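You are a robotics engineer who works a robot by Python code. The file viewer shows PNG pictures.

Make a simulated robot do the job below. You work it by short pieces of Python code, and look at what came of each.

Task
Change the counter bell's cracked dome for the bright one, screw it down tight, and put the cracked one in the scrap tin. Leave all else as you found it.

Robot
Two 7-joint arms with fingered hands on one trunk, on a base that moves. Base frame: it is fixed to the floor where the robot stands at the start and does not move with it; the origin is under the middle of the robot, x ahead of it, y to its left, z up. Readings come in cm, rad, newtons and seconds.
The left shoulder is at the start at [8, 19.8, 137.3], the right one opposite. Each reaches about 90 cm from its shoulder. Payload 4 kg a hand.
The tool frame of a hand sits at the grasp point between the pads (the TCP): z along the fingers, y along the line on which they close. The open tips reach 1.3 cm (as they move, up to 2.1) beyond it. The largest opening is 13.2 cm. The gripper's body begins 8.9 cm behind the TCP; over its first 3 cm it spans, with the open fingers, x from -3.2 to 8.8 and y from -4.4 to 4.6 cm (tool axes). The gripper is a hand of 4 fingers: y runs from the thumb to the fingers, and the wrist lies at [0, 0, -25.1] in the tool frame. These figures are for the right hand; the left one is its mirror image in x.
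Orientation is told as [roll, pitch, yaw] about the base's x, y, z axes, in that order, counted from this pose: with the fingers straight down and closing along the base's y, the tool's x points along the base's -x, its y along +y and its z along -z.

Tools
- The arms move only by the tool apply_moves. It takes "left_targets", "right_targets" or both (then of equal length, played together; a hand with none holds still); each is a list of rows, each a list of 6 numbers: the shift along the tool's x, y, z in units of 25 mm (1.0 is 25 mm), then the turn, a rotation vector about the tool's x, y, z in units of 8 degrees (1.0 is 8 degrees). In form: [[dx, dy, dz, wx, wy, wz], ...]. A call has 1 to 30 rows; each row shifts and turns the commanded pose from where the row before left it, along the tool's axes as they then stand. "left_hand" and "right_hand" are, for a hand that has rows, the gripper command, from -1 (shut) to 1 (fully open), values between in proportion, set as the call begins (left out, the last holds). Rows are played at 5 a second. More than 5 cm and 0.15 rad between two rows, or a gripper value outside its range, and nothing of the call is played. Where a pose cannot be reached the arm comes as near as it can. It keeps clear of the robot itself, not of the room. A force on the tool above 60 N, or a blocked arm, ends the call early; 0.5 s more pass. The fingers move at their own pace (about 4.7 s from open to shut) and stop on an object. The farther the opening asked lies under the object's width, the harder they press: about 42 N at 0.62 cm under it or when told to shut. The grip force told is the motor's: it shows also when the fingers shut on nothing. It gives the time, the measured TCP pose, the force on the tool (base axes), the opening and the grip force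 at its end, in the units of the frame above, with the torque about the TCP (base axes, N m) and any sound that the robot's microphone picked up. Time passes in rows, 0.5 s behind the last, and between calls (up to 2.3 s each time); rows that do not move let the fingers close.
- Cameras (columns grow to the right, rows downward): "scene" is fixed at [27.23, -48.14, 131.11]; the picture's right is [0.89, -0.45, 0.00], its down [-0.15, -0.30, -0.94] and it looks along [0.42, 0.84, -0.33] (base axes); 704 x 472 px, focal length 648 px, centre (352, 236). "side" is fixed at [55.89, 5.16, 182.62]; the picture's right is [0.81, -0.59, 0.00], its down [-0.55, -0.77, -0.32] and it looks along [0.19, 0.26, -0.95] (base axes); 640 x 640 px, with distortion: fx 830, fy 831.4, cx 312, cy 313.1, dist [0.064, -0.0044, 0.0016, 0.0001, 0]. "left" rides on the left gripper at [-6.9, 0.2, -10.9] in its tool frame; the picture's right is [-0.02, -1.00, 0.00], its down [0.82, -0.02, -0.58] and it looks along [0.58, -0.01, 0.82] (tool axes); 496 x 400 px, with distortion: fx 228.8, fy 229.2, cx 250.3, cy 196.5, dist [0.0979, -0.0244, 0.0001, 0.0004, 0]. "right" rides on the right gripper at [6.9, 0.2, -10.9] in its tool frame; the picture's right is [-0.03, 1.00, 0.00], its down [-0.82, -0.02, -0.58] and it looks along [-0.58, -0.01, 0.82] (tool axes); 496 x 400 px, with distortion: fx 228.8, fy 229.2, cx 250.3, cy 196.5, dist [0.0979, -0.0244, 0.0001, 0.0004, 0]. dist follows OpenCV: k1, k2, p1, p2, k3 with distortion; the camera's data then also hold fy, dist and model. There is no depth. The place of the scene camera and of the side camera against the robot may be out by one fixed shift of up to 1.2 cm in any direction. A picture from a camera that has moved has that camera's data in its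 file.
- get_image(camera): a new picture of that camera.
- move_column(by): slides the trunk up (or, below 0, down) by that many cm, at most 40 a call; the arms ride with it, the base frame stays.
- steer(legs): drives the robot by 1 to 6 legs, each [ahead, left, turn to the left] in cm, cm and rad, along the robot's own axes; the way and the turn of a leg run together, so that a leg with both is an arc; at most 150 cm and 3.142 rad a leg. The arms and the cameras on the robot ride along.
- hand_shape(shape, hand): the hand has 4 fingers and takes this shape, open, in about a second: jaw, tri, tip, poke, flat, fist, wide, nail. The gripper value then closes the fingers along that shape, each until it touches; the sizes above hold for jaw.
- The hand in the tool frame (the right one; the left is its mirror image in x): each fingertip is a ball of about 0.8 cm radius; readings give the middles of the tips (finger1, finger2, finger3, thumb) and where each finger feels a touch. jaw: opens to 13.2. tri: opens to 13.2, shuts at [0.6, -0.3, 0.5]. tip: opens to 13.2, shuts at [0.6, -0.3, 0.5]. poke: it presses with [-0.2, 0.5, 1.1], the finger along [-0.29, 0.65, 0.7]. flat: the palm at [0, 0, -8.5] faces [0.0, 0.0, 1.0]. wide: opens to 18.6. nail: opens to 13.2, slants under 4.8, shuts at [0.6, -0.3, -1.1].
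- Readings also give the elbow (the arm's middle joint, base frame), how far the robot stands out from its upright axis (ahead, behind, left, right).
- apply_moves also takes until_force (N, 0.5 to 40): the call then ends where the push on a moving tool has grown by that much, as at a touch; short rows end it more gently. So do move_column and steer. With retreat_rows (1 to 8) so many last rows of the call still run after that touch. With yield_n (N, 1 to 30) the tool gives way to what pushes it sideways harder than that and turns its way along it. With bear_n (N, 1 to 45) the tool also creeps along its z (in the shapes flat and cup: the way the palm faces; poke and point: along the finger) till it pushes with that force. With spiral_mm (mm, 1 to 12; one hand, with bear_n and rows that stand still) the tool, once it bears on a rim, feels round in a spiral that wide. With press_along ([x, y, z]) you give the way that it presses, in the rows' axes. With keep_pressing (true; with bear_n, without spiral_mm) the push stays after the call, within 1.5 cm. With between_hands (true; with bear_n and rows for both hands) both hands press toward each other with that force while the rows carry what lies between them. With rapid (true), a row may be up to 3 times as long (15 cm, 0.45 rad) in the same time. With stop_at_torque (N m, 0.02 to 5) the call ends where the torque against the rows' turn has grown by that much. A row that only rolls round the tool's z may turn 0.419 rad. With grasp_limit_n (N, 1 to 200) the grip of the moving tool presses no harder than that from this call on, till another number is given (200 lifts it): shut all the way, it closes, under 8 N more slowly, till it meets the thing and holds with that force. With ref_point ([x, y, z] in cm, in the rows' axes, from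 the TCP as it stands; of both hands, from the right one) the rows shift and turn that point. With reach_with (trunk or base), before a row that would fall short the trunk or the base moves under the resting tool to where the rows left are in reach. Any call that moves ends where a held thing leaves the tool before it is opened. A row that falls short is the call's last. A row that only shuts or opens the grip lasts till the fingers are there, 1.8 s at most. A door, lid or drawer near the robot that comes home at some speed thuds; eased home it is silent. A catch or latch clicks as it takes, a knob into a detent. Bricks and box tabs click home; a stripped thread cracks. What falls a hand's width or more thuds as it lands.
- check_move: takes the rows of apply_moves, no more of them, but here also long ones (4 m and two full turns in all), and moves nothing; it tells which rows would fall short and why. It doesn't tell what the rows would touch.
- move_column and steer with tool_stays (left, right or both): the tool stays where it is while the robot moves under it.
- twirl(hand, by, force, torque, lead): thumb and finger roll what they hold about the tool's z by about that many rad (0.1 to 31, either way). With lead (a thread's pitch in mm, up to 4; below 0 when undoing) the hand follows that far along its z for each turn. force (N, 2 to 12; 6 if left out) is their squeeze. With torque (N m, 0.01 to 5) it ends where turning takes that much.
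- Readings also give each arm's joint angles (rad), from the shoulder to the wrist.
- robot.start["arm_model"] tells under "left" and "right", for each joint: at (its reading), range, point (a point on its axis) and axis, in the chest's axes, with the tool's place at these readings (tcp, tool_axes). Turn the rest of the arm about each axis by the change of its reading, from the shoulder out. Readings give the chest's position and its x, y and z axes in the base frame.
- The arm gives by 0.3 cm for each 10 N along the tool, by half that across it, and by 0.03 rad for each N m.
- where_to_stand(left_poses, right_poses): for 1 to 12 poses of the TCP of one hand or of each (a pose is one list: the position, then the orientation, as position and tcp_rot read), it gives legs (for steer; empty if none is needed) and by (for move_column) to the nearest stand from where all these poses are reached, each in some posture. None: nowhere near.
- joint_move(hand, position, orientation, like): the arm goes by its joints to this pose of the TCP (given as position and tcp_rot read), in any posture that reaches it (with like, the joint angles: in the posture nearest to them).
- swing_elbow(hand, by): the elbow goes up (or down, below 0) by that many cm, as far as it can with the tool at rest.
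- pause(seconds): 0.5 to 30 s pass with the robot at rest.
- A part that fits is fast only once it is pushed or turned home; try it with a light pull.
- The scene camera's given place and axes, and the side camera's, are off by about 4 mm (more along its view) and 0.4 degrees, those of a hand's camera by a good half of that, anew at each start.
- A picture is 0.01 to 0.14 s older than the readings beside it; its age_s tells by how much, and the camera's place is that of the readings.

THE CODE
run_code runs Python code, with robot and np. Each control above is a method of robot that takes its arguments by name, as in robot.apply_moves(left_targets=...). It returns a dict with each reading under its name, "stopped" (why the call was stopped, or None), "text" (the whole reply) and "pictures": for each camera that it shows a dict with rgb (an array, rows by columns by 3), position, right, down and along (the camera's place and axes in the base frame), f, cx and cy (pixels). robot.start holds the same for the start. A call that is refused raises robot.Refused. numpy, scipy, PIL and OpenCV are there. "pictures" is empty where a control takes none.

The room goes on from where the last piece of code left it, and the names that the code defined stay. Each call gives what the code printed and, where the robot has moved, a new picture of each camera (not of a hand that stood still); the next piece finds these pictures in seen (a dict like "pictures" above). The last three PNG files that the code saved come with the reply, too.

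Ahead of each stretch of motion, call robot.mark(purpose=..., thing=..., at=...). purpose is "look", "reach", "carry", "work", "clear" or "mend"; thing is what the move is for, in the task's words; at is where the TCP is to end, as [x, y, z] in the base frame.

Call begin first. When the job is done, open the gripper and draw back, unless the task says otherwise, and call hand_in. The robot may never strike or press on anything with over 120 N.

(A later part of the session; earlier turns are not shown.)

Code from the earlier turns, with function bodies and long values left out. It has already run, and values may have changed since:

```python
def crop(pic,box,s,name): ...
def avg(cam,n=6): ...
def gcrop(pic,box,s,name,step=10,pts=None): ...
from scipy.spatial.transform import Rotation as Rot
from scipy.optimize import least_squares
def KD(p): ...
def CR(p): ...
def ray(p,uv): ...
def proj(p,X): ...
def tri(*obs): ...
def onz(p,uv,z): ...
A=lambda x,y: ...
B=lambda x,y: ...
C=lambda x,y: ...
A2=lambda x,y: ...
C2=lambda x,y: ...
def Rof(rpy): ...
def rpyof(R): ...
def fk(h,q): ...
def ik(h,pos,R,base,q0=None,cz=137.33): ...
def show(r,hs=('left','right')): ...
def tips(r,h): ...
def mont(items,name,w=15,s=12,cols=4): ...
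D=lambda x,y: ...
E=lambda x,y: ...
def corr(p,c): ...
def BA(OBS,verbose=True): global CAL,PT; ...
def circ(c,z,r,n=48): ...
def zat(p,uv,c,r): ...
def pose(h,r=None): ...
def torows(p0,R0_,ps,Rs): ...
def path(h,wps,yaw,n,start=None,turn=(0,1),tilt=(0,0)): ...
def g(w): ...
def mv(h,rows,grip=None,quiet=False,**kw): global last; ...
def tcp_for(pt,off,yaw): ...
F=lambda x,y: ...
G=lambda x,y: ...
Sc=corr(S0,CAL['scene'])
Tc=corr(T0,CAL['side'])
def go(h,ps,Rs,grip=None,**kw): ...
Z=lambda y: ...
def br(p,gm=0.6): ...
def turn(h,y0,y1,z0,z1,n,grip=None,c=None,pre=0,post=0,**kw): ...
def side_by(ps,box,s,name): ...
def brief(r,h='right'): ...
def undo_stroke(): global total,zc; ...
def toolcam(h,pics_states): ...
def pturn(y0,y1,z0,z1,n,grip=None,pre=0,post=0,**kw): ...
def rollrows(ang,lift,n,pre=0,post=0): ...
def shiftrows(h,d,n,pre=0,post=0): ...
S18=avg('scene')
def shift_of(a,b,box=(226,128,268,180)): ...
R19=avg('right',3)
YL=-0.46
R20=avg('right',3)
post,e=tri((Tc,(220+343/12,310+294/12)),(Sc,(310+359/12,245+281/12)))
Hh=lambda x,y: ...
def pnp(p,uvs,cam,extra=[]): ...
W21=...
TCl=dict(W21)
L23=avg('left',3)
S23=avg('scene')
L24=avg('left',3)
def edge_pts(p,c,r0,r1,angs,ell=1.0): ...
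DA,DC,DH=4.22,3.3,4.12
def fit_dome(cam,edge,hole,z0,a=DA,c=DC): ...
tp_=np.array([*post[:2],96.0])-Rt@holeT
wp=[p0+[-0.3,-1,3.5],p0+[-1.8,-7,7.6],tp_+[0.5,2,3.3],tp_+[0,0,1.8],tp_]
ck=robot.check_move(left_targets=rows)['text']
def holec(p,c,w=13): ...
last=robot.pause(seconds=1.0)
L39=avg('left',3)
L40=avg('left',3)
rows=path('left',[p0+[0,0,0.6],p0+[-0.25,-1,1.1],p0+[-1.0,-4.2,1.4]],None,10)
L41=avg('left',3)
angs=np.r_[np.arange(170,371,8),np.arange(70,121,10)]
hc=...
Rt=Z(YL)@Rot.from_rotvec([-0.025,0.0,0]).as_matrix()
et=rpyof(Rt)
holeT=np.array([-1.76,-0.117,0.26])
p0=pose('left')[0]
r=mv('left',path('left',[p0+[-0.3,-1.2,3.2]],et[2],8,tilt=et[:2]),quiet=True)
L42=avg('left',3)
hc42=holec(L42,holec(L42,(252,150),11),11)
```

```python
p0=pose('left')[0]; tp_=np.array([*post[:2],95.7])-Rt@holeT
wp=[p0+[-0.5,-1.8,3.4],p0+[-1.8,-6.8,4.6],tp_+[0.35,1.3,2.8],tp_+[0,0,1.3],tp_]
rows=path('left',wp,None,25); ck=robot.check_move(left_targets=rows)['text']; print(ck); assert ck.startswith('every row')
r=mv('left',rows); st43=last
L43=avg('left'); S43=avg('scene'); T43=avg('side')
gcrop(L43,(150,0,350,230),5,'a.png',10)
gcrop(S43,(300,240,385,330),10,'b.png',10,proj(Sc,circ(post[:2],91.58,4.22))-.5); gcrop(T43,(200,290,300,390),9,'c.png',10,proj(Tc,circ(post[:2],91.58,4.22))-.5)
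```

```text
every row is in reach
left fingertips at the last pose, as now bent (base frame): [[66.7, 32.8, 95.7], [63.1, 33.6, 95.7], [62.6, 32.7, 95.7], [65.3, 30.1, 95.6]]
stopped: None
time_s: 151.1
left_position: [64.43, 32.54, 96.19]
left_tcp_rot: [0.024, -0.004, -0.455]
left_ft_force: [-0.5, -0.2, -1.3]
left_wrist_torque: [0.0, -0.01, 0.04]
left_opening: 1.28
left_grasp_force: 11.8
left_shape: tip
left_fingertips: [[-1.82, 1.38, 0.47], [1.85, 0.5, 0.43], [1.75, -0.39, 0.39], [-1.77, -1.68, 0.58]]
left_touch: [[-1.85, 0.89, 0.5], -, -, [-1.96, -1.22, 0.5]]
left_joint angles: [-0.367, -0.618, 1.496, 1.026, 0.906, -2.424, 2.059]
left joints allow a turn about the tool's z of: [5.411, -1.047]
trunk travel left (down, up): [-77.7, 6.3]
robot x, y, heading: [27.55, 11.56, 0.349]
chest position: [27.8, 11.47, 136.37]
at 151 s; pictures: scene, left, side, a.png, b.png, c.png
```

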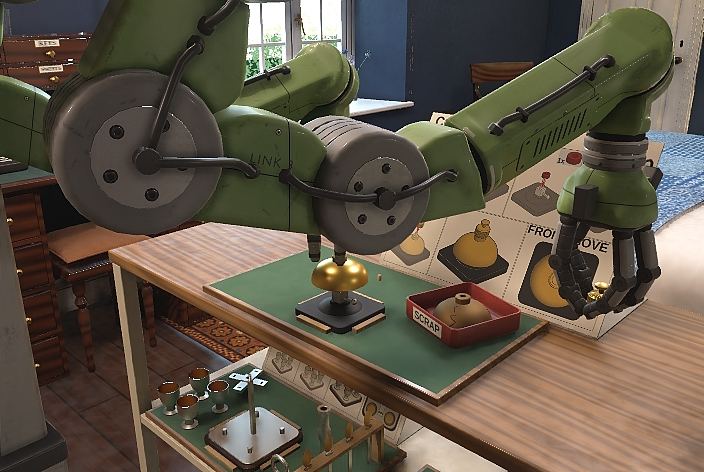

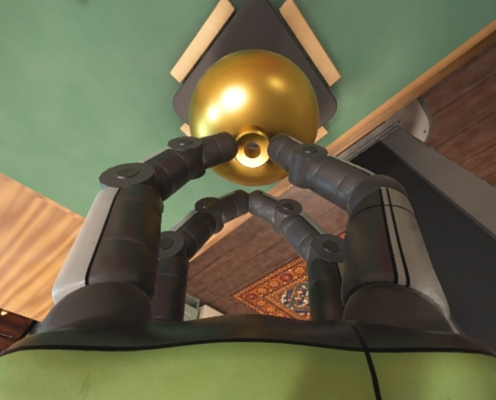

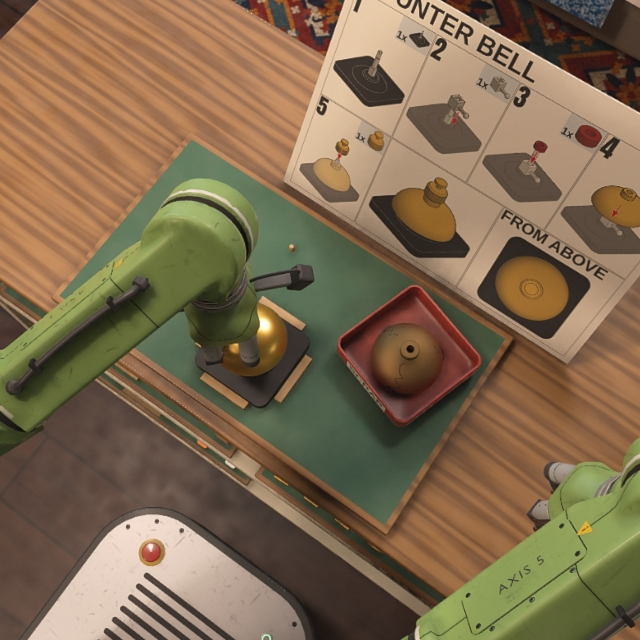

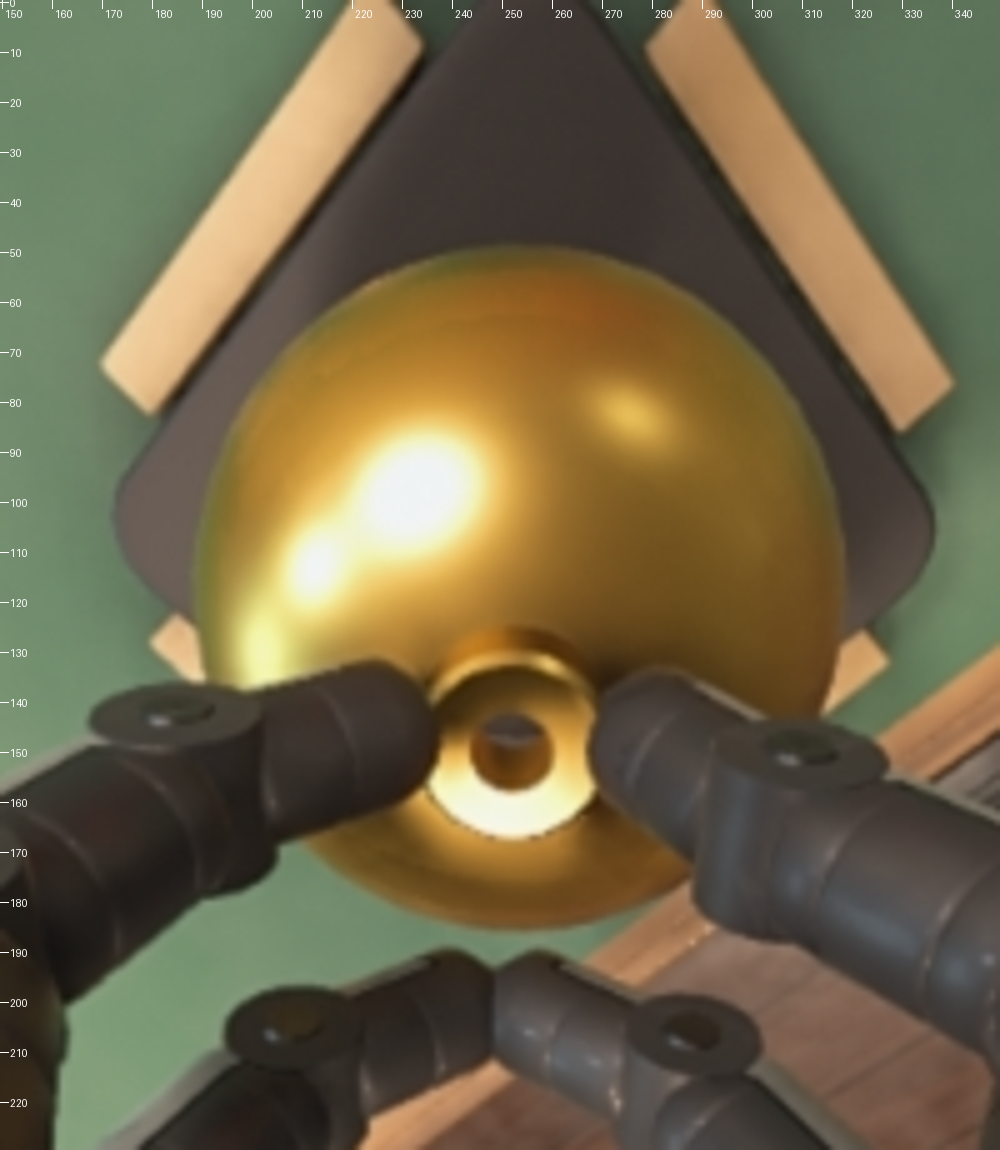

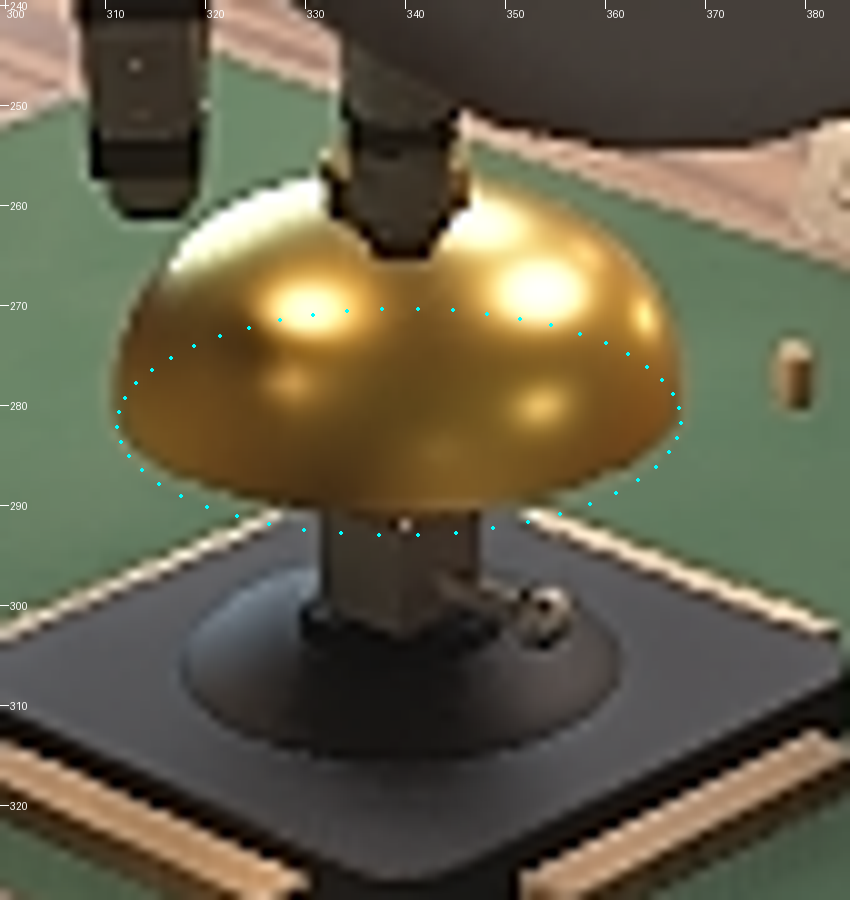

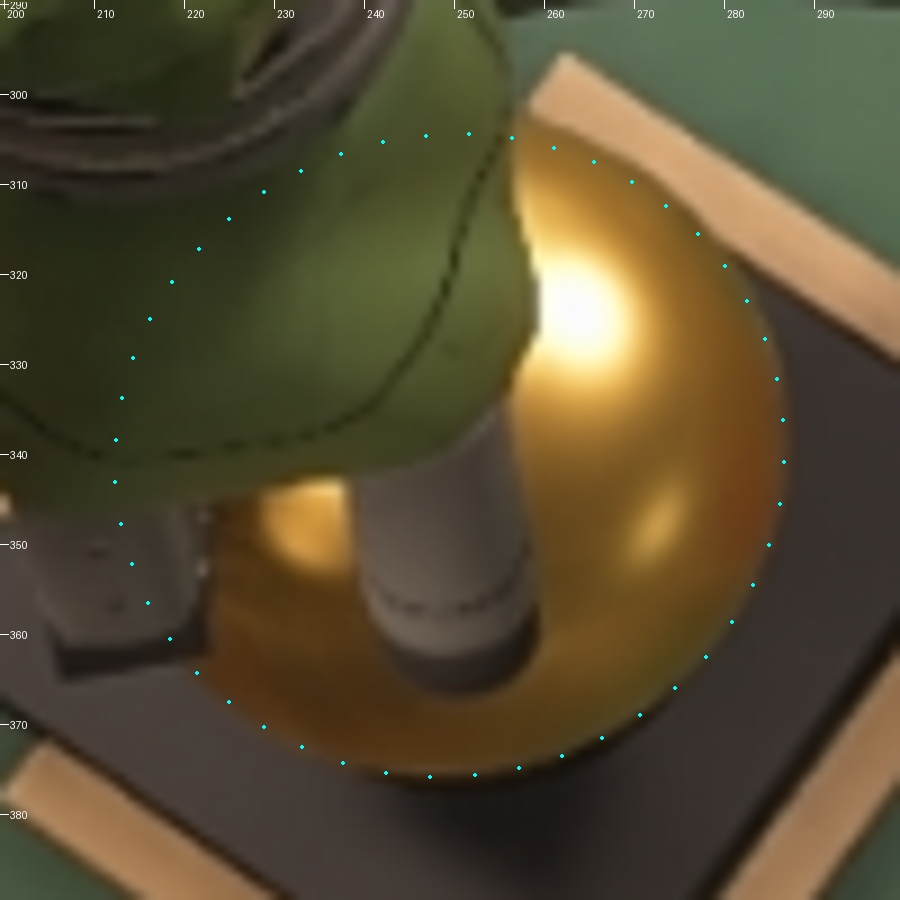

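```python
u21=[(81,348),(134,402),(403,31),(621,32),(934,363),(881,411),(134,628),(162,598),(874,638),(847,608)]
u43=[(99,364),(151,417),(424,45),(644,47),(955,382),(902,432),(149,642),(177,612),(891,661),(863,629)]
X=np.array([onz(W21,Hh(*u),87.017) for u in u21]); U=np.array([Hh(*u) for u in u43])
p,Rl=pose('left',st43); W=dict(TCl); W['position']=p+Rl@TCl['position']; W['right'],W['down'],W['along']=CR(TCl)@Rl.T
s=least_squares(lambda c:np.r_[(proj(corr(W,c),X)-U).ravel()/.3,c[3:]/.002],np.zeros(6)); print(s.x,np.abs(s.fun).max()); W43=corr(W,s.x)
def tool2w(W,P): return W['position']+CR(W).T@(CR(TCl)@(P-TCl['position']))
for z in (0.22,0.35):
    hT=onz(TCl,Hh(512,752),z); print('hole top',tool2w(W43,hT),'post',post)
print('post in image',proj(W43,post))
def sil(cam,uvs,cen,tilt=(0,0),a=DA,c=DC):
    out=[]
    for uv in uvs:
        o,d=ray(cam,uv); o2=(o-cen)/[a,a,c]; d2=d/[a,a,c]; d2/=np.linalg.norm(d2); q=o2-(o2@d2)*d2
        out.append((np.linalg.norm(q)-1)*a if q[2]>0 else np.linalg.norm(onz(cam,uv,cen[2])[:2]-cen[:2])-a)
    return out
su=[(300+x/10,240+y/10) for x,y in [(108,400),(130,305),(215,212),(560,210),(660,305),(685,400),(640,465),(400,516),(170,470)]]
tu=[(200+x/9,290+y/9) for x,y in [(560,127),(680,197),(760,310),(790,440),(750,605),(620,733),(430,777),(260,727)]]
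s=least_squares(lambda x:np.r_[sil(Sc,su,x[:3],a=x[3]),sil(Tc,tu,x[:3],a=x[3])],[*post[:2],91.8,4.25]); print(s.x,np.std(s.fun))
```

```text
[ 0.016  0.034 -0.247 -0.     0.001 -0.001] 2.2276957290856103
hole top [66.075 31.592 96.196] post [66.003 31.583 93.739]
hole top [66.024 31.616 96.066] post [66.003 31.583 93.739]
post in image [[253.469 135.068]]
[65.966 31.568 91.944  4.315] 0.046614351741924305
at 151 s; pictures: none, as the robot has not moved
```

```python
robot.mark(purpose='carry',thing="bright dome",at=[64.4,32.5,92.65])
r=mv('left',shiftrows('left',[-0.02,-0.02,-4.1],17),until_force=2.5); st44=last
L44=avg('left',3); S44=avg('scene')
side_by([L42,L44],(205,110,295,180),8,'a.png'); side_by([S23,S44],(300,250,380,330),9,'b.png')
```

```text
stopped: stopped in row 12 (left hand): the force on the tool changed by as much as was asked; the commanded pose now lies on the row's line, as far along as the tool got
time_s: 153.9
left_position: [64.38, 32.31, 93.83]
left_tcp_rot: [0.026, -0.005, -0.452]
left_ft_force: [0.6, 0.4, -0.9]
left_wrist_torque: [0.0, 0.0, 0.02]
left_opening: 1.31
left_grasp_force: 11.9
left_shape: tip
left_fingertips: [[-1.82, 1.38, 0.47], [1.85, 0.5, 0.43], [1.75, -0.39, 0.39], [-1.77, -1.68, 0.58]]
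left_touch: [[-1.8, 0.94, 0.63], -, -, [-1.86, -1.23, 0.53]]
left_joint angles: [-0.37, -0.602, 1.426, 1.04, 0.852, -2.346, 2.011]
left joints allow a turn about the tool's z of: [5.411, -1.047]
trunk travel left (down, up): [-77.3, 6.7]
robot x, y, heading: [27.55, 11.56, 0.349]
chest position: [27.82, 11.49, 136.36]
stopped in row 12 (left hand): the force on the tool changed by as much as was asked; the commanded pose now lies on the row's line, as far along as the tool got
at 154 s; pictures: scene, left, side, a.png, b.png
```

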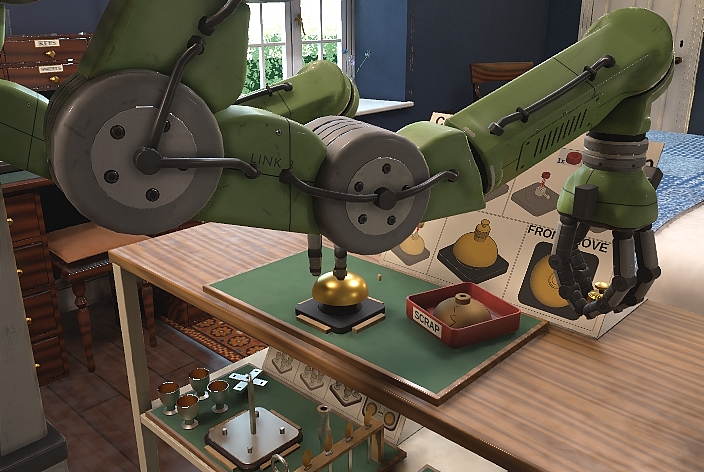

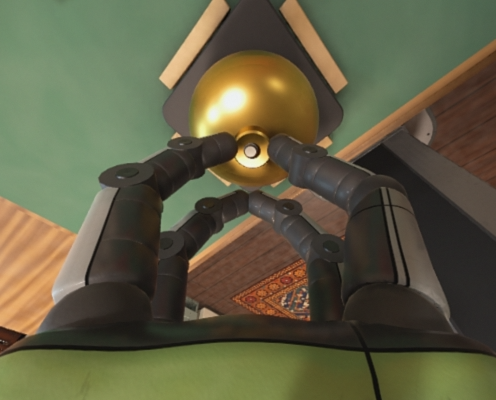

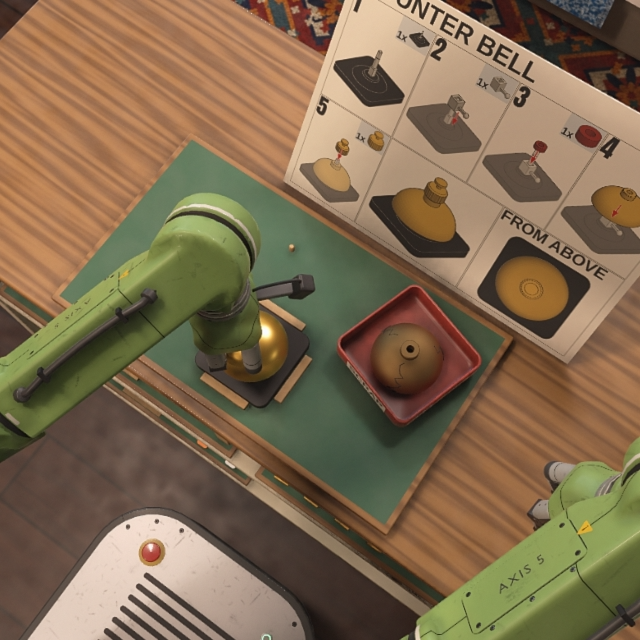

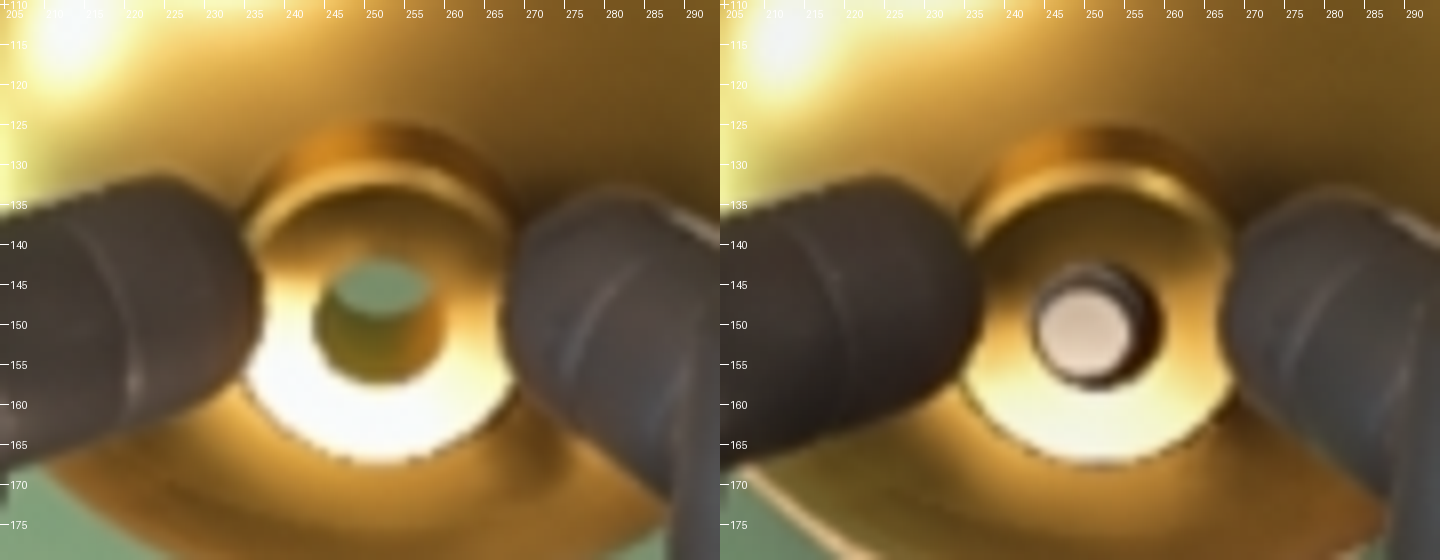

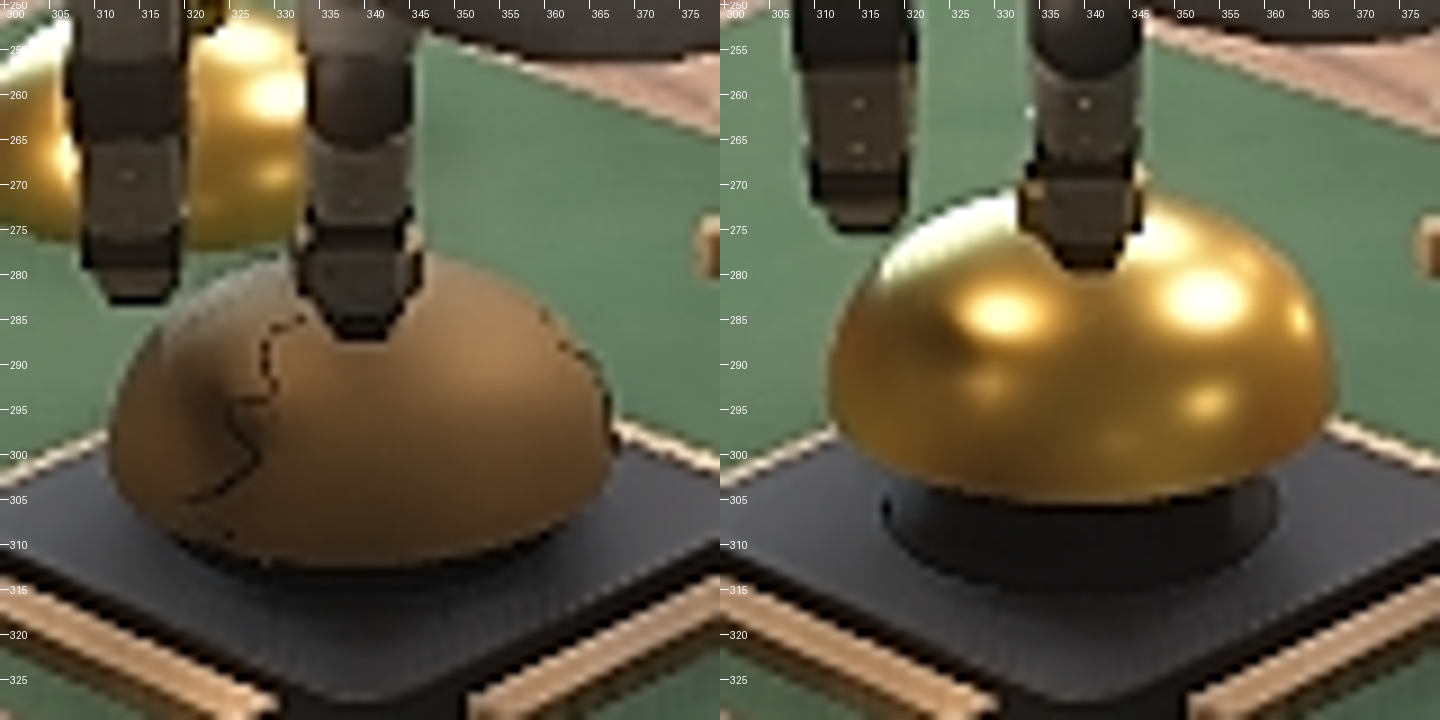

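```python
angs2=np.r_[np.arange(170,371,8),np.arange(70,121,10)]
for L_,h_ in ((L42,(205+380/8,110+321/8)),(L44,(205+378/8,110+326/8))):
    print(fit_dome(TCl,edge_pts(L_,(252,117),58,73,angs2,1.05),np.array(h_),.3))
print('vertical in tool',Rot.from_matrix(pose('left')[1].T@Z(-0.452)).as_rotvec(),'post top in tool',onz(TCl,(205+364/8,110+332/8),0.12))
```

```text
(array([-1.792, -0.116,  0.232,  0.031,  0.026]), np.float64(0.21039330010709958))
(array([-1.771, -0.103,  0.201,  0.032,  0.029]), np.float64(1.380012645176957))
vertical in tool [0.026 0.005 0.   ] post top in tool [-1.762 -0.01   0.12 ]
at 154 s; pictures: none, as the robot has not moved
```

```python
dn=shiftrows('left',[0,0,-1.7],9); dn[0][1]+=0.10/2.5
rows=[list(w) for w in shiftrows('left',[0,0,-1.7],9)]; rows[0][1]+=0.10/2.5
r=mv('left',rows,until_force=3.5); st45=last
L45=avg('left',3); S45=avg('scene')
side_by([L23,L45],(205,110,295,180),8,'a.png'); side_by([S23,S45],(300,250,380,330),9,'b.png')
```

```text
stopped: stopped in row 3 (left hand): the force on the tool changed by as much as was asked; the commanded pose now lies on the row's line, as far along as the tool got
time_s: 155.0
left_position: [64.51, 32.4, 93.82]
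left_tcp_rot: [0.024, -0.005, -0.452]
left_ft_force: [0.5, 0.4, -0.4]
left_wrist_torque: [-0.01, 0.0, -0.04]
left_opening: 1.32
left_grasp_force: 11.4
left_shape: tip
left_fingertips: [[-1.82, 1.38, 0.47], [1.85, 0.5, 0.43], [1.75, -0.39, 0.39], [-1.77, -1.68, 0.58]]
left_touch: [[-1.81, 0.89, 0.45], -, -, [-1.84, -1.28, 0.54]]
left_joint angles: [-0.368, -0.6, 1.424, 1.037, 0.85, -2.344, 2.007]
left joints allow a turn about the tool's z of: [5.411, -1.047]
trunk travel left (down, up): [-77.3, 6.7]
robot x, y, heading: [27.55, 11.55, 0.349]
chest position: [27.85, 11.48, 136.36]
stopped in row 3 (left hand): the force on the tool changed by as much as was asked; the commanded pose now lies on the row's line, as far along as the tool got
at 155 s; pictures: scene, side, a.png, b.png
```

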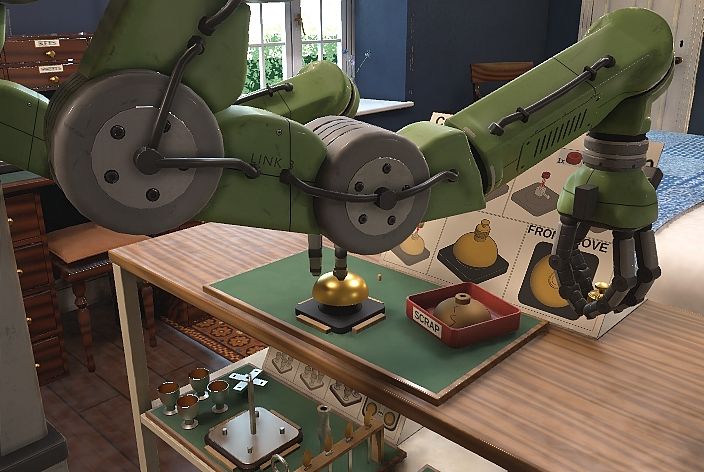

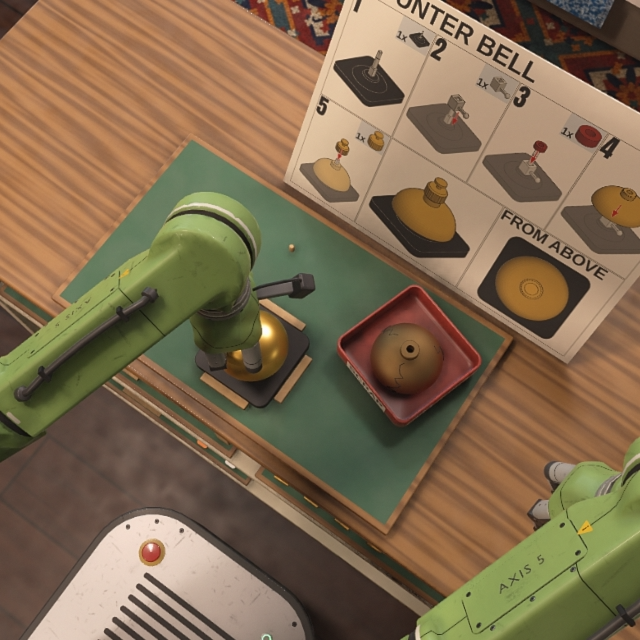

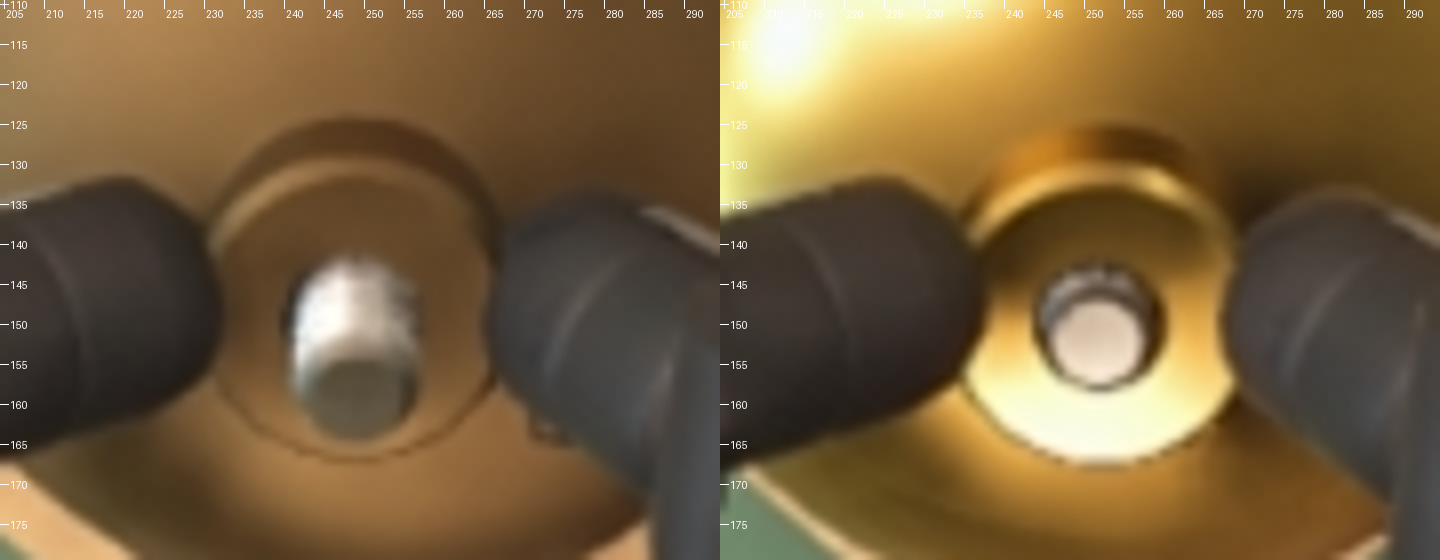

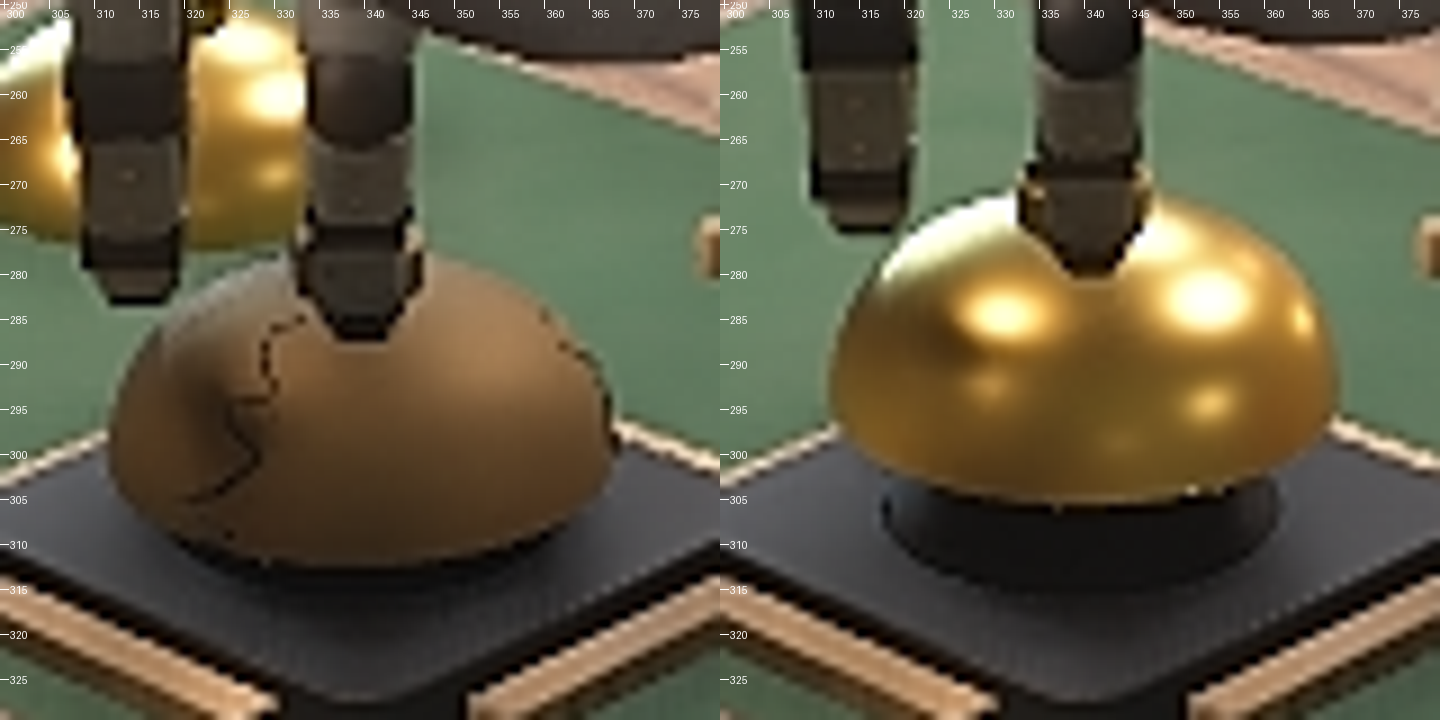

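```python
rows=[[0.1/2.5,0,0,0,0,0]]+[list(w) for w in shiftrows('left',[0,0,-1.6],9)]
r=mv('left',rows,until_force=3.5); st46=last
L46=avg('left',3); S46=avg('scene')
side_by([L24,L46],(205,110,295,180),8,'a.png'); side_by([S23,S46],(300,250,380,330),9,'b.png')
```

```text
stopped: stopped in row 10 (left hand): the force on the tool changed by as much as was asked; the commanded pose now lies on the row's line, as far along as the tool got
time_s: 157.6
left_position: [64.36, 32.51, 92.77]
left_tcp_rot: [0.024, -0.005, -0.452]
left_ft_force: [-0.6, -0.4, -0.5]
left_wrist_torque: [0.03, 0.02, 0.0]
left_opening: 1.32
left_grasp_force: 11.5
left_shape: tip
left_fingertips: [[-1.82, 1.38, 0.47], [1.85, 0.5, 0.43], [1.75, -0.39, 0.39], [-1.77, -1.68, 0.58]]
left_touch: [[-1.84, 0.94, 0.52], -, -, [-1.8, -1.24, 0.55]]
left_joint angles: [-0.365, -0.593, 1.389, 1.044, 0.824, -2.304, 1.976]
left joints allow a turn about the tool's z of: [5.411, -1.047]
trunk travel left (down, up): [-77.3, 6.7]
robot x, y, heading: [27.55, 11.56, 0.349]
chest position: [27.81, 11.47, 136.36]
stopped in row 10 (left hand): the force on the tool changed by as much as was asked; the commanded pose now lies on the row's line, as far along as the tool got
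at 158 s; pictures: scene, left, side, a.png, b.png
```

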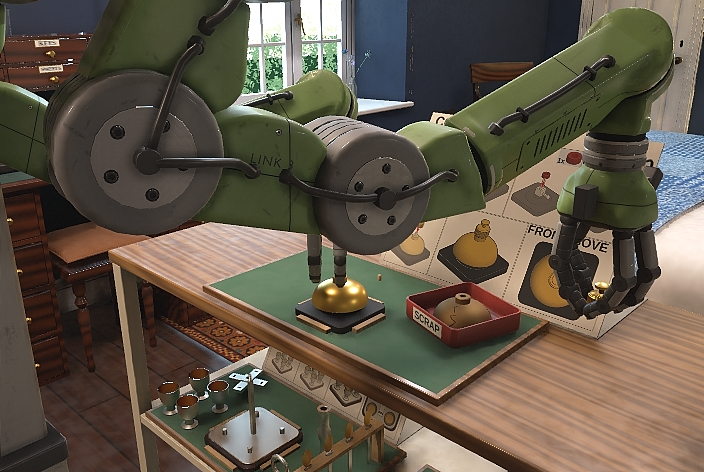

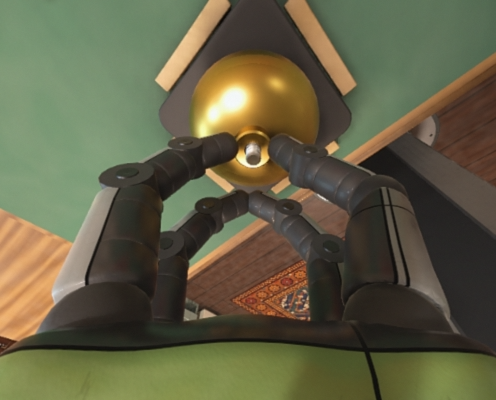

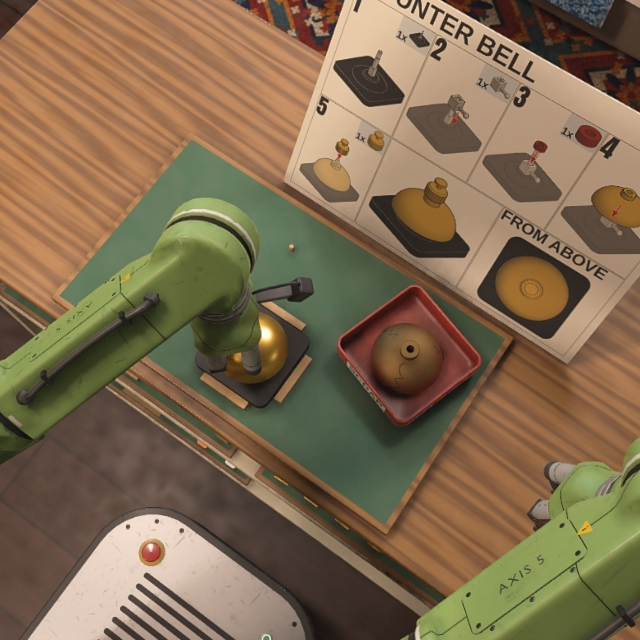

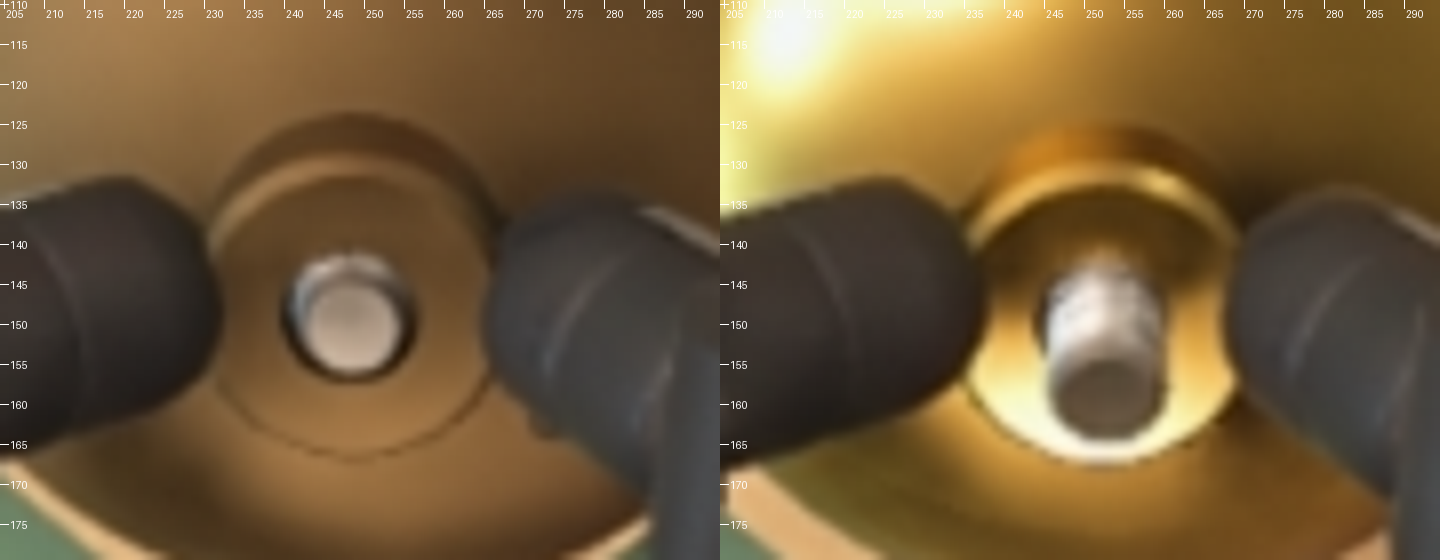

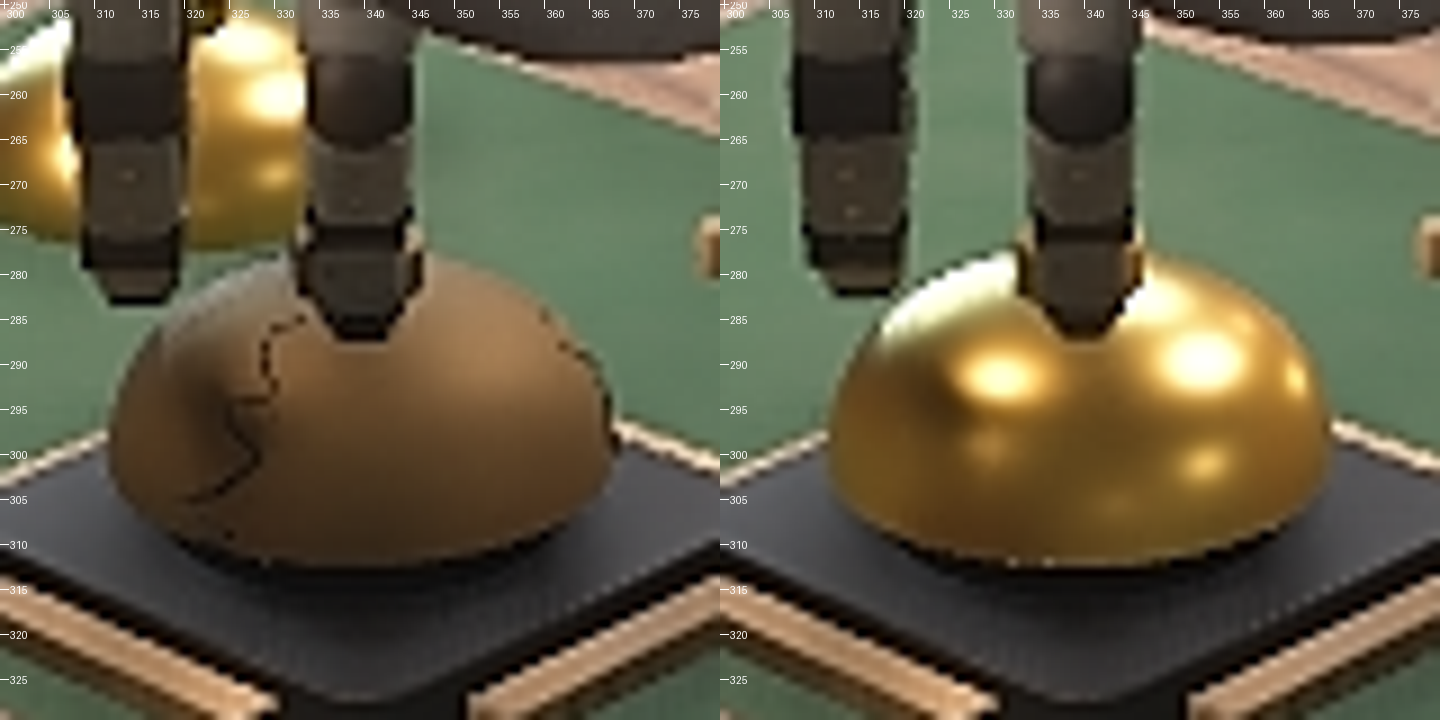

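```python
R46=avg('right',3); side_by([br(R20),br(R46)],(190,100,310,210),6,'c.png')
p0=pose('left')[0]; homeL=np.array([55,60,100.5])
robot.mark(purpose='clear',thing="bright dome",at=list(p0))
r=mv('left',[[0.]*6],g(3.2),quiet=True); brief(r,'left'); assert r['left_opening']>2.6
p0=pose('left')[0]; tr_=np.array([65.52,30.05,95.9])
rl=path('left',[p0+[0,0,2.0],p0+[0,1.5,4.2],np.array([61,49,100.]),homeL],0.0,16)+[[0.]*6]*7
rr=[[0.]*6]*4+path('right',[tr_+[1.8,-5,3.2],tr_+[0,0,1.3],tr_],-1.887,19,turn=(0.05,0.93))
print(robot.check_move(left_targets=rl,right_targets=rr)['text'])
```

```text
None position=[64.45, 32.48, 92.68] tcp_rot=[0.024, -0.005, -0.452] ft_force=[-0.4, -0.2, -0.3] mean force=[-0.06, 0.12, 0.43] wrist_torque=[-0.01, 0.01, -0.01] opening=3.23 grasp_force=0.0 fingertips=[[-1.8, 2.42, 0.5], [1.74, 2.28, 0.45], [1.8, -2.38, 0.49], [-1.82, -2.4, 0.55]] [('right_touch', [[1.69, 1.21, 0.47], None, None, [1.79, -1.41, 0.54]])]
every row is in reach
left fingertips at the last pose, as now bent (base frame): [[56.9, 62.4, 100.0], [53.3, 62.4, 100.0], [53.3, 57.8, 100.0], [56.9, 57.6, 100.0]]
right fingertips at the last pose, as now bent (base frame): [[67.5, 31.4, 95.4], [65.6, 28.2, 95.5], [64.5, 28.6, 95.4], [64.1, 32.5, 95.4]]
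at 159 s; pictures: scene, left, side, c.png
```

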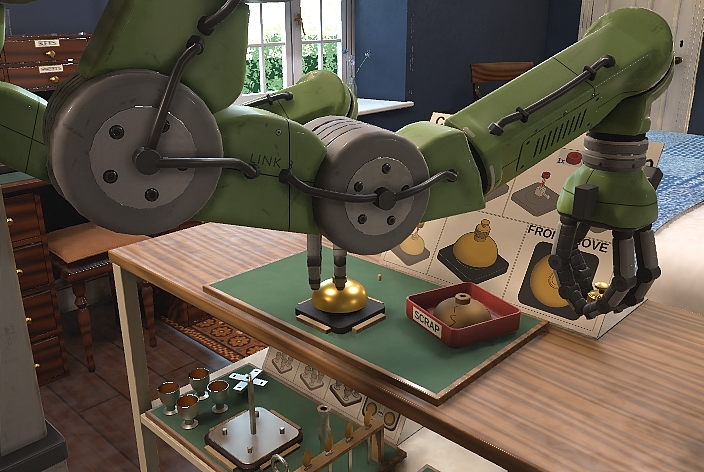

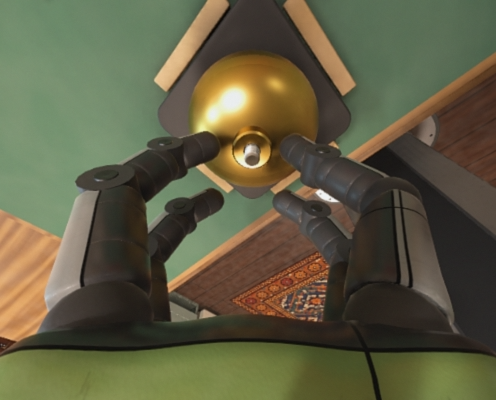

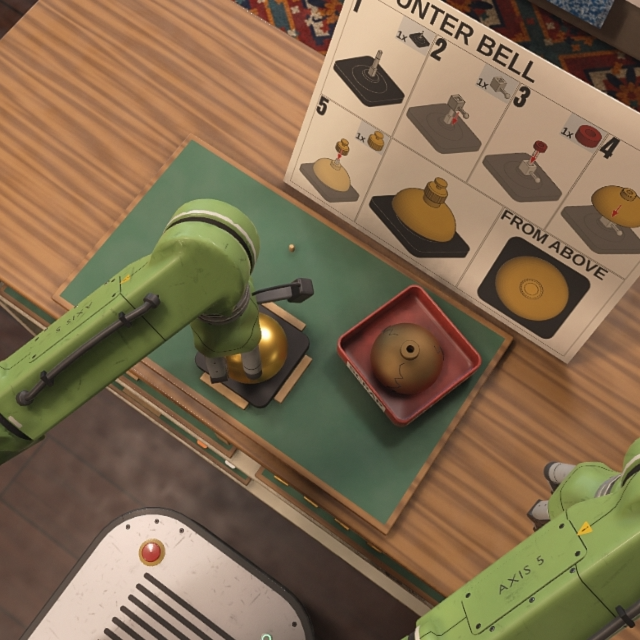

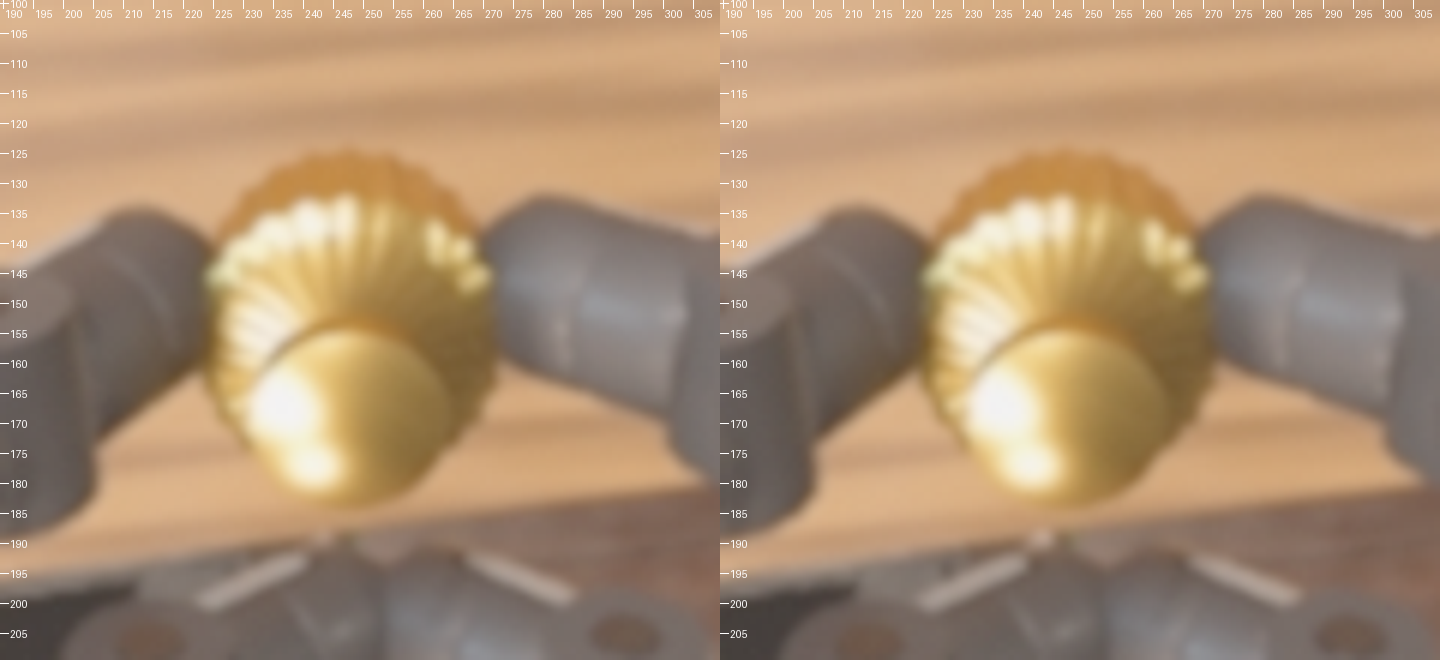

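```python
robot.mark(purpose='carry',thing="counter bell's screw knob",at=list(tr_))
last=robot.apply_moves(left_targets=rl,right_targets=rr,left_hand=1); show(last); st47=last
R47=avg('right'); S47=avg('scene'); T47=avg('side')
side_by([R19,R47],(150,0,350,210),3.6,'a.png') if False else None
gcrop(R19,(150,0,350,210),5,'a.png',10); gcrop(R47,(150,0,350,210),5,'b.png',10); side_by([S18,S47],(315,235,365,295),14,'c.png')
```

```text
stopped: None
time_s: 164.9
left_position: [55.05, 60.14, 100.51]
left_tcp_rot: [-0.002, 0.004, -0.005]
left_ft_force: [0.2, 0.4, -0.3]
left_wrist_torque: [-0.01, -0.01, -0.02]
left_opening: 13.18
left_grasp_force: 0.1
left_shape: tip
left_fingertips: [[-1.78, 7.38, 0.54], [1.75, 7.35, 0.47], [1.77, -7.37, 0.46], [-1.81, -7.34, 0.51]]
left_joint angles: [0.452, -0.482, 1.532, 0.927, 1.07, -2.608, 1.84]
right_position: [65.35, 30.24, 95.99]
right_tcp_rot: [-0.002, -0.002, -1.888]
right_ft_force: [0.7, 0.0, -0.8]
right_wrist_torque: [0.0, 0.04, 0.02]
right_opening: 1.48
right_grasp_force: 10.8
right_shape: tip
right_fingertips: [[1.75, 1.66, 0.47], [-1.77, 0.83, 0.42], [-1.81, -0.27, 0.5], [1.75, -1.91, 0.52]]
right_touch: [[1.76, 1.19, 0.5], -, -, [1.75, -1.43, 0.54]]
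right_joint angles: [-0.628, -0.312, 1.403, 0.75, 2.281, 2.33, -2.712]
left joints allow a turn about the tool's z of: [5.061, -1.222]
right joints allow a turn about the tool's z of: [6.109, -0.349]
trunk travel left (down, up): [-78.1, 5.9]
robot x, y, heading: [27.55, 11.56, 0.349]
chest position: [27.71, 11.58, 137.15]
at 165 s; pictures: scene, right, left, side, a.png, b.png, c.png
```

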